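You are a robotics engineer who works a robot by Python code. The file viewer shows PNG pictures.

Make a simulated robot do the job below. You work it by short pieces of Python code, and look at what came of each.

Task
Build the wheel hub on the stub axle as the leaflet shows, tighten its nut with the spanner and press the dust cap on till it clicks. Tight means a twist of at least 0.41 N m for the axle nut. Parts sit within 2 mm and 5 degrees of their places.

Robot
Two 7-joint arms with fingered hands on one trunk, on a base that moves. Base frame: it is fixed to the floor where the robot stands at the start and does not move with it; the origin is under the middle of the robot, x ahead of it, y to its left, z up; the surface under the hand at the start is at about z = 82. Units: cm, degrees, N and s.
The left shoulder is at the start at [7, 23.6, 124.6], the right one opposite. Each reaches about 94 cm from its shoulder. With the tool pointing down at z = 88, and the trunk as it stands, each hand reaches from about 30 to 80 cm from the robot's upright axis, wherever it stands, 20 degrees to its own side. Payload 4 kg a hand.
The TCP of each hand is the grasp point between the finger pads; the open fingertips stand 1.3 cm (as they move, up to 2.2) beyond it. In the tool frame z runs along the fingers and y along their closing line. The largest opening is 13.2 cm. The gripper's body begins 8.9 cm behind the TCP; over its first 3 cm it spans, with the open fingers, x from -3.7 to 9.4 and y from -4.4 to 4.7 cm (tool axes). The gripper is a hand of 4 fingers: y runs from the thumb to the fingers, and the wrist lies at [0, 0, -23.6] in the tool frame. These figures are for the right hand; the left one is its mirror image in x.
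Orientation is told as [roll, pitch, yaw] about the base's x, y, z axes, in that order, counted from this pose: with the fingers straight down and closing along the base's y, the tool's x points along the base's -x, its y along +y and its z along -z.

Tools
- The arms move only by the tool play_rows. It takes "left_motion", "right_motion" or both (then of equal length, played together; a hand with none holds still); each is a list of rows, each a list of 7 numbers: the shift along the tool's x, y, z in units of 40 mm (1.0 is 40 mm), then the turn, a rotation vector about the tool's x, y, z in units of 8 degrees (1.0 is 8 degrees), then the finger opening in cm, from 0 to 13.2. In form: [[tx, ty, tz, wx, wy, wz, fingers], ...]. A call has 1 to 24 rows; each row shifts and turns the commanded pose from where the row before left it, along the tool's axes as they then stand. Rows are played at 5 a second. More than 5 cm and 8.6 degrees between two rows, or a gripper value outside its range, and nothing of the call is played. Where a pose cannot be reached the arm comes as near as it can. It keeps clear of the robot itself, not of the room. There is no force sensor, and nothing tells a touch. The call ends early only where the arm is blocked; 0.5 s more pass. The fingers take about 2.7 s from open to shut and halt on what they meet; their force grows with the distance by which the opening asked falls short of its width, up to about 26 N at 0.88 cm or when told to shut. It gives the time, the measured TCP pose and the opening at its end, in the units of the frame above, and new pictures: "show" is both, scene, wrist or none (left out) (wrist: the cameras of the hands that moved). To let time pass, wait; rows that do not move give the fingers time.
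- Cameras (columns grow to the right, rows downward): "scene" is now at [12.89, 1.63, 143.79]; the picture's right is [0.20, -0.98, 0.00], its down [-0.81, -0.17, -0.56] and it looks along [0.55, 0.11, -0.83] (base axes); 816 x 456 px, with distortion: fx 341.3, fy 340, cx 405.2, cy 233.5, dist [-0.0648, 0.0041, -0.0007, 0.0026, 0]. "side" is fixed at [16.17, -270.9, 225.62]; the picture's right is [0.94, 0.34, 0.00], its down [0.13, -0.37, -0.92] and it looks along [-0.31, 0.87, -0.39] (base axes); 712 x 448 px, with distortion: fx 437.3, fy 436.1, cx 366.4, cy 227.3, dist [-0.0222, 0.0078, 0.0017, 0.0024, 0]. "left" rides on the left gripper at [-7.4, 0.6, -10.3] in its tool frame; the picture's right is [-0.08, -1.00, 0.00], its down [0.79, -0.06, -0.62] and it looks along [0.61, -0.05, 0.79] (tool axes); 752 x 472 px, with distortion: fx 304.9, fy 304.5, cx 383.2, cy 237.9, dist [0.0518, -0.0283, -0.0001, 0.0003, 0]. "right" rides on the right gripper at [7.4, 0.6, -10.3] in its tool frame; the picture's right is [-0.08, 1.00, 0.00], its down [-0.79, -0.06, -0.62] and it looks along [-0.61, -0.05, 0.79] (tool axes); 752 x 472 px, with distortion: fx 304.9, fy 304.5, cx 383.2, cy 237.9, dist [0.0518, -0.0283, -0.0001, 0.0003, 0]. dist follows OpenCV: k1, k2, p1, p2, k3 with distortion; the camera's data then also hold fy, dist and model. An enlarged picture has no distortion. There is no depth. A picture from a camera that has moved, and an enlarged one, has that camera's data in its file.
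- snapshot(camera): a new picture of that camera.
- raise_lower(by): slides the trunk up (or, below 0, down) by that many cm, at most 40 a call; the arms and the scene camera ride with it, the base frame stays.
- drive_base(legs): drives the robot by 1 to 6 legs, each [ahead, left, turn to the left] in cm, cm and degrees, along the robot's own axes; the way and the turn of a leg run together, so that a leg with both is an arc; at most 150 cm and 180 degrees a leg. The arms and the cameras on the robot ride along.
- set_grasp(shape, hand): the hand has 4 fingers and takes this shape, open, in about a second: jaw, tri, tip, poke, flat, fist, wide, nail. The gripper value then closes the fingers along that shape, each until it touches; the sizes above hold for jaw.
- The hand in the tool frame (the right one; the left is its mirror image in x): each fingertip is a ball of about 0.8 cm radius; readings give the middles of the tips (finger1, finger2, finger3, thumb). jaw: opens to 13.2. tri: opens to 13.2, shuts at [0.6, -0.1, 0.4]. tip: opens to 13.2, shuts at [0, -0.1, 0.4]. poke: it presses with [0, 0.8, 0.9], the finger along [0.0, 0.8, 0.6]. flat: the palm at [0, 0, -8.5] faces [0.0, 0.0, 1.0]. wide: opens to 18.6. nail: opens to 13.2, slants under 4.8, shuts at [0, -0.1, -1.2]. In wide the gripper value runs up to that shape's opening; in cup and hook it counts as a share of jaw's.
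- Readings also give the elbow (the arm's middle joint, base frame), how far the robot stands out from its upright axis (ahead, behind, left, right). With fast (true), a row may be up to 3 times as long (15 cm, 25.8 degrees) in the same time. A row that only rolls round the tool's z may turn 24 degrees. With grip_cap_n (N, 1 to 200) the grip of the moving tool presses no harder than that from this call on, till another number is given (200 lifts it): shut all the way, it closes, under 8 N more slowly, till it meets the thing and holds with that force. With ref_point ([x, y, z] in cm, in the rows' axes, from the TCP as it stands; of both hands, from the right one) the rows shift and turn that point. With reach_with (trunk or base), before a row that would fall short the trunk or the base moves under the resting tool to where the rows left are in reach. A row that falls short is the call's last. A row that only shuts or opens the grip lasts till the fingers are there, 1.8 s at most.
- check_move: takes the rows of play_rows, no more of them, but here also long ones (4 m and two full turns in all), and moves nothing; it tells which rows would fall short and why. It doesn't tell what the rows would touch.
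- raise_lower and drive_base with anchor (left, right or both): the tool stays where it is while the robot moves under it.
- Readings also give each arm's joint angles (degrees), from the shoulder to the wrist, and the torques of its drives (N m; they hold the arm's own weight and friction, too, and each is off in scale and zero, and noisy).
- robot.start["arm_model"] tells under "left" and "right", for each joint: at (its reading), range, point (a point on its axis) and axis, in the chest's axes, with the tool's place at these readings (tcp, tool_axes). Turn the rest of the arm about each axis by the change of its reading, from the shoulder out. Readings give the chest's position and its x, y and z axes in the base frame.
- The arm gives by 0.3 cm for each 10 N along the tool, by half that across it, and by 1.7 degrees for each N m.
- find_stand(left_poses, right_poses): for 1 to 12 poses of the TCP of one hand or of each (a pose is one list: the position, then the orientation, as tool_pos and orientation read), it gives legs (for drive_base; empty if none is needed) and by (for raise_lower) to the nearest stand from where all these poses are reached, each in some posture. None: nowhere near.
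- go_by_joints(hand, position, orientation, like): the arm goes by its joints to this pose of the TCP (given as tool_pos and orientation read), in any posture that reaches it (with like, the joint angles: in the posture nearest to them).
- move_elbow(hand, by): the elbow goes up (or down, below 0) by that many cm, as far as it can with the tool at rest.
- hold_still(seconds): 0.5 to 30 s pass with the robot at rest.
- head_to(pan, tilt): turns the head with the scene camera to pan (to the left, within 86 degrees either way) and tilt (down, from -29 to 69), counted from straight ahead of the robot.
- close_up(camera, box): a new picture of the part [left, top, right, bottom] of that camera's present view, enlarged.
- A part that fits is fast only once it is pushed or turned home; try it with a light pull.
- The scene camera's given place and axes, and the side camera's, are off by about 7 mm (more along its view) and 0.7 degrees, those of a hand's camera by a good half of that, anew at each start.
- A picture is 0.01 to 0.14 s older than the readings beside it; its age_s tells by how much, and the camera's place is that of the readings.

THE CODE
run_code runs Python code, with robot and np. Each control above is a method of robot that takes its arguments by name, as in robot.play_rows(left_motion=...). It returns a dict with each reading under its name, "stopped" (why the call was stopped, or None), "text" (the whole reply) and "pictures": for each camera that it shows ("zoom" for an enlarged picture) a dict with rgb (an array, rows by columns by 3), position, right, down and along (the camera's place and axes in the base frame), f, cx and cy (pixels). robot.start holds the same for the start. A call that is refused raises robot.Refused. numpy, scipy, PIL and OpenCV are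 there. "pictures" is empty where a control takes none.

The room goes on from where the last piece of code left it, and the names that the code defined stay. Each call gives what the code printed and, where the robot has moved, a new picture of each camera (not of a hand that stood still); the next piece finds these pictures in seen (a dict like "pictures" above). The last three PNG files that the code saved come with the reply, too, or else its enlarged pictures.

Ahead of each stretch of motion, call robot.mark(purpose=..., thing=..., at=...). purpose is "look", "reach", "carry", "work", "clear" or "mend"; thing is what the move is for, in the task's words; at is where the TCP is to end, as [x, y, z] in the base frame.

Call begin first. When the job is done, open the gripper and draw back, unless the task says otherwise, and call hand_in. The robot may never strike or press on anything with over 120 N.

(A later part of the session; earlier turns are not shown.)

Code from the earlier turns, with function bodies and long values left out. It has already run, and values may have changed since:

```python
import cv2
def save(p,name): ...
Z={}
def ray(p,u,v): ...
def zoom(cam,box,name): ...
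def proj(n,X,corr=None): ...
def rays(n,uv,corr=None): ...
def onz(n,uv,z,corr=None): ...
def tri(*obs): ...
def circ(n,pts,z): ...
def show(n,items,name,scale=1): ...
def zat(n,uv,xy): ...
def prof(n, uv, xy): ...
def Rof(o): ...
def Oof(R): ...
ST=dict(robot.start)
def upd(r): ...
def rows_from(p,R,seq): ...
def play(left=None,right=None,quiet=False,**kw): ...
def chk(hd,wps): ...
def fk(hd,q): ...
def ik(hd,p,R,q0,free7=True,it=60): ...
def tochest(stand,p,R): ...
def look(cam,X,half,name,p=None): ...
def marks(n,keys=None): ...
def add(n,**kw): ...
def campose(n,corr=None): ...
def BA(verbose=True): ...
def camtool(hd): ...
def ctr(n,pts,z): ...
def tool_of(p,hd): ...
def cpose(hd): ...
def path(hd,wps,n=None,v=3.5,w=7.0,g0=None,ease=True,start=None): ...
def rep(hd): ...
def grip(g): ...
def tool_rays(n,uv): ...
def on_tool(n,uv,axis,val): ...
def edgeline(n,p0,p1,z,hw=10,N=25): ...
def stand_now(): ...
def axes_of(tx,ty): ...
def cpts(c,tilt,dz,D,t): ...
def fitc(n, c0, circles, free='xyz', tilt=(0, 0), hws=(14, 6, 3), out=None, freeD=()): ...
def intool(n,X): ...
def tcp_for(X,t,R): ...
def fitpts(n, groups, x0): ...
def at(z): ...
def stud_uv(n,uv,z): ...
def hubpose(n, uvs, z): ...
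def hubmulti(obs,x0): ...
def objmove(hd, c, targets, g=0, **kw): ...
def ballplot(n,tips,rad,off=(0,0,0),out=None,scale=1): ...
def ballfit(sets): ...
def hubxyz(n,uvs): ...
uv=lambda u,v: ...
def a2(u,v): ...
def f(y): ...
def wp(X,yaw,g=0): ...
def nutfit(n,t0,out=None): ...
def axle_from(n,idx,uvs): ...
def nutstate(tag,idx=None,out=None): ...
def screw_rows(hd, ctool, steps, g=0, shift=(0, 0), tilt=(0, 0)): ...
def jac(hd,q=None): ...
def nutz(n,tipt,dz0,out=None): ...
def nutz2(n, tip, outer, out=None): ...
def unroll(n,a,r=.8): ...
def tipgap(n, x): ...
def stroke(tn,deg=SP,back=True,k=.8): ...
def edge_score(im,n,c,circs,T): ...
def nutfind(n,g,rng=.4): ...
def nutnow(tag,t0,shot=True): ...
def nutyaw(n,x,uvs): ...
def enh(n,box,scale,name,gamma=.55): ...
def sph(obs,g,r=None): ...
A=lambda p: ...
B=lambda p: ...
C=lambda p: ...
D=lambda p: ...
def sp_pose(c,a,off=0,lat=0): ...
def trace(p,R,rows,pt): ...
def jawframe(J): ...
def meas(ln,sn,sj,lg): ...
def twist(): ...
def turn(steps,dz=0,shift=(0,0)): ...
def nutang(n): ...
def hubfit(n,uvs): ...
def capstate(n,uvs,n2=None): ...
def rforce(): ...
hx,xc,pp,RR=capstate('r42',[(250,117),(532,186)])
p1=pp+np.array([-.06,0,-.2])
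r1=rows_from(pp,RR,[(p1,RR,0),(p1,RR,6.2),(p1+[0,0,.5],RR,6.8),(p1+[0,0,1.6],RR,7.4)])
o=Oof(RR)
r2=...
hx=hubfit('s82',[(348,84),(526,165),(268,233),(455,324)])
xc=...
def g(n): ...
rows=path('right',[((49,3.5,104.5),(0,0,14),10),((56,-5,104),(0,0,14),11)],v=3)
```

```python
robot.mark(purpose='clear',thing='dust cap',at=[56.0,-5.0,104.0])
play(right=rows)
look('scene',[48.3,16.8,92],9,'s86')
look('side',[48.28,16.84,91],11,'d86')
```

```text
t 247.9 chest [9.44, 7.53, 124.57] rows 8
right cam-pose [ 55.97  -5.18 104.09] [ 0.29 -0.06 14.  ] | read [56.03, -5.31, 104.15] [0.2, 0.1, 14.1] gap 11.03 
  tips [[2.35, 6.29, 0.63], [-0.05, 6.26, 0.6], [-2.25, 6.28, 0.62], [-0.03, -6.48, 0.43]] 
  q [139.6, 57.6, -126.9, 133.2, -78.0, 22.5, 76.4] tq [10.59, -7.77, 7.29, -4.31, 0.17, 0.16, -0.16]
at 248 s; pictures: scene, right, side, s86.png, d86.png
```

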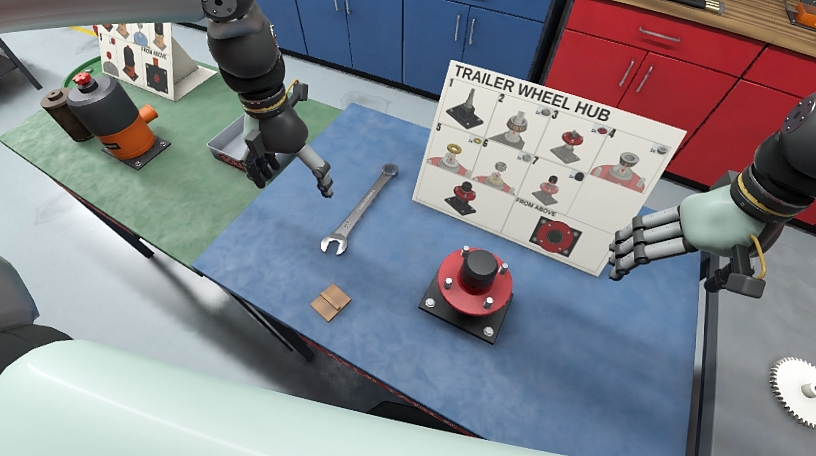

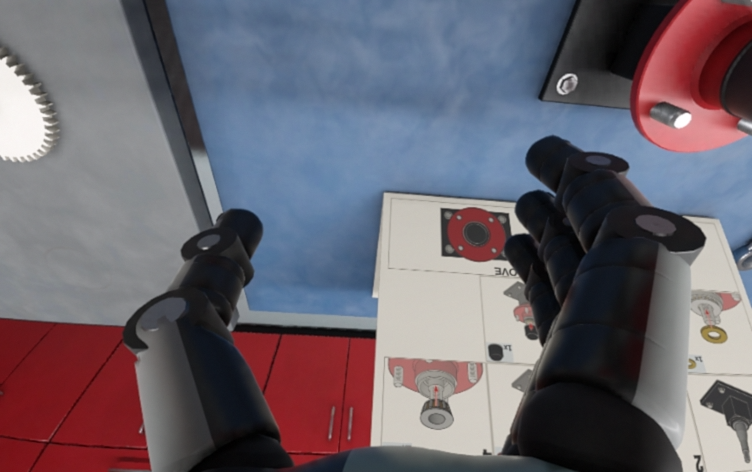

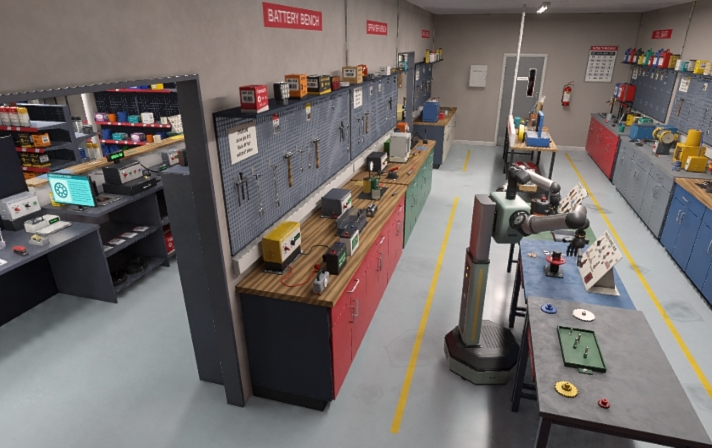

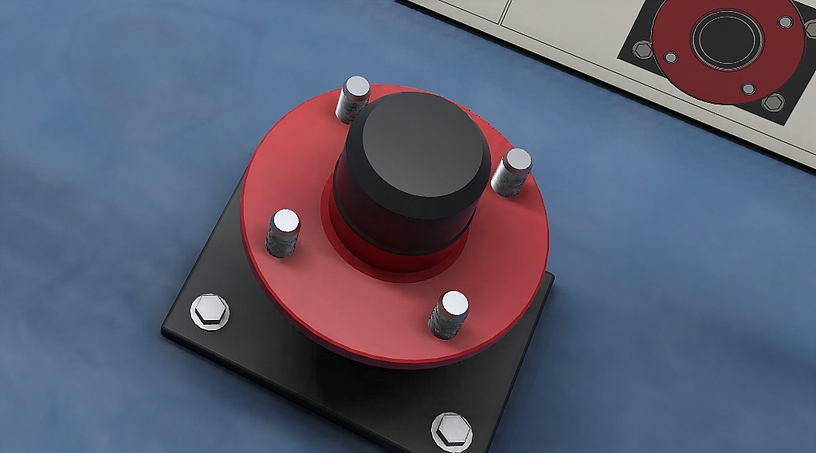

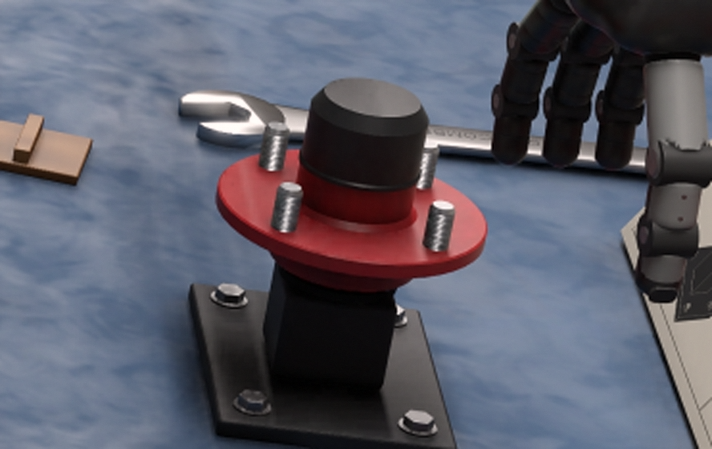

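Request:
hand_in()

```text
Handed in.
```

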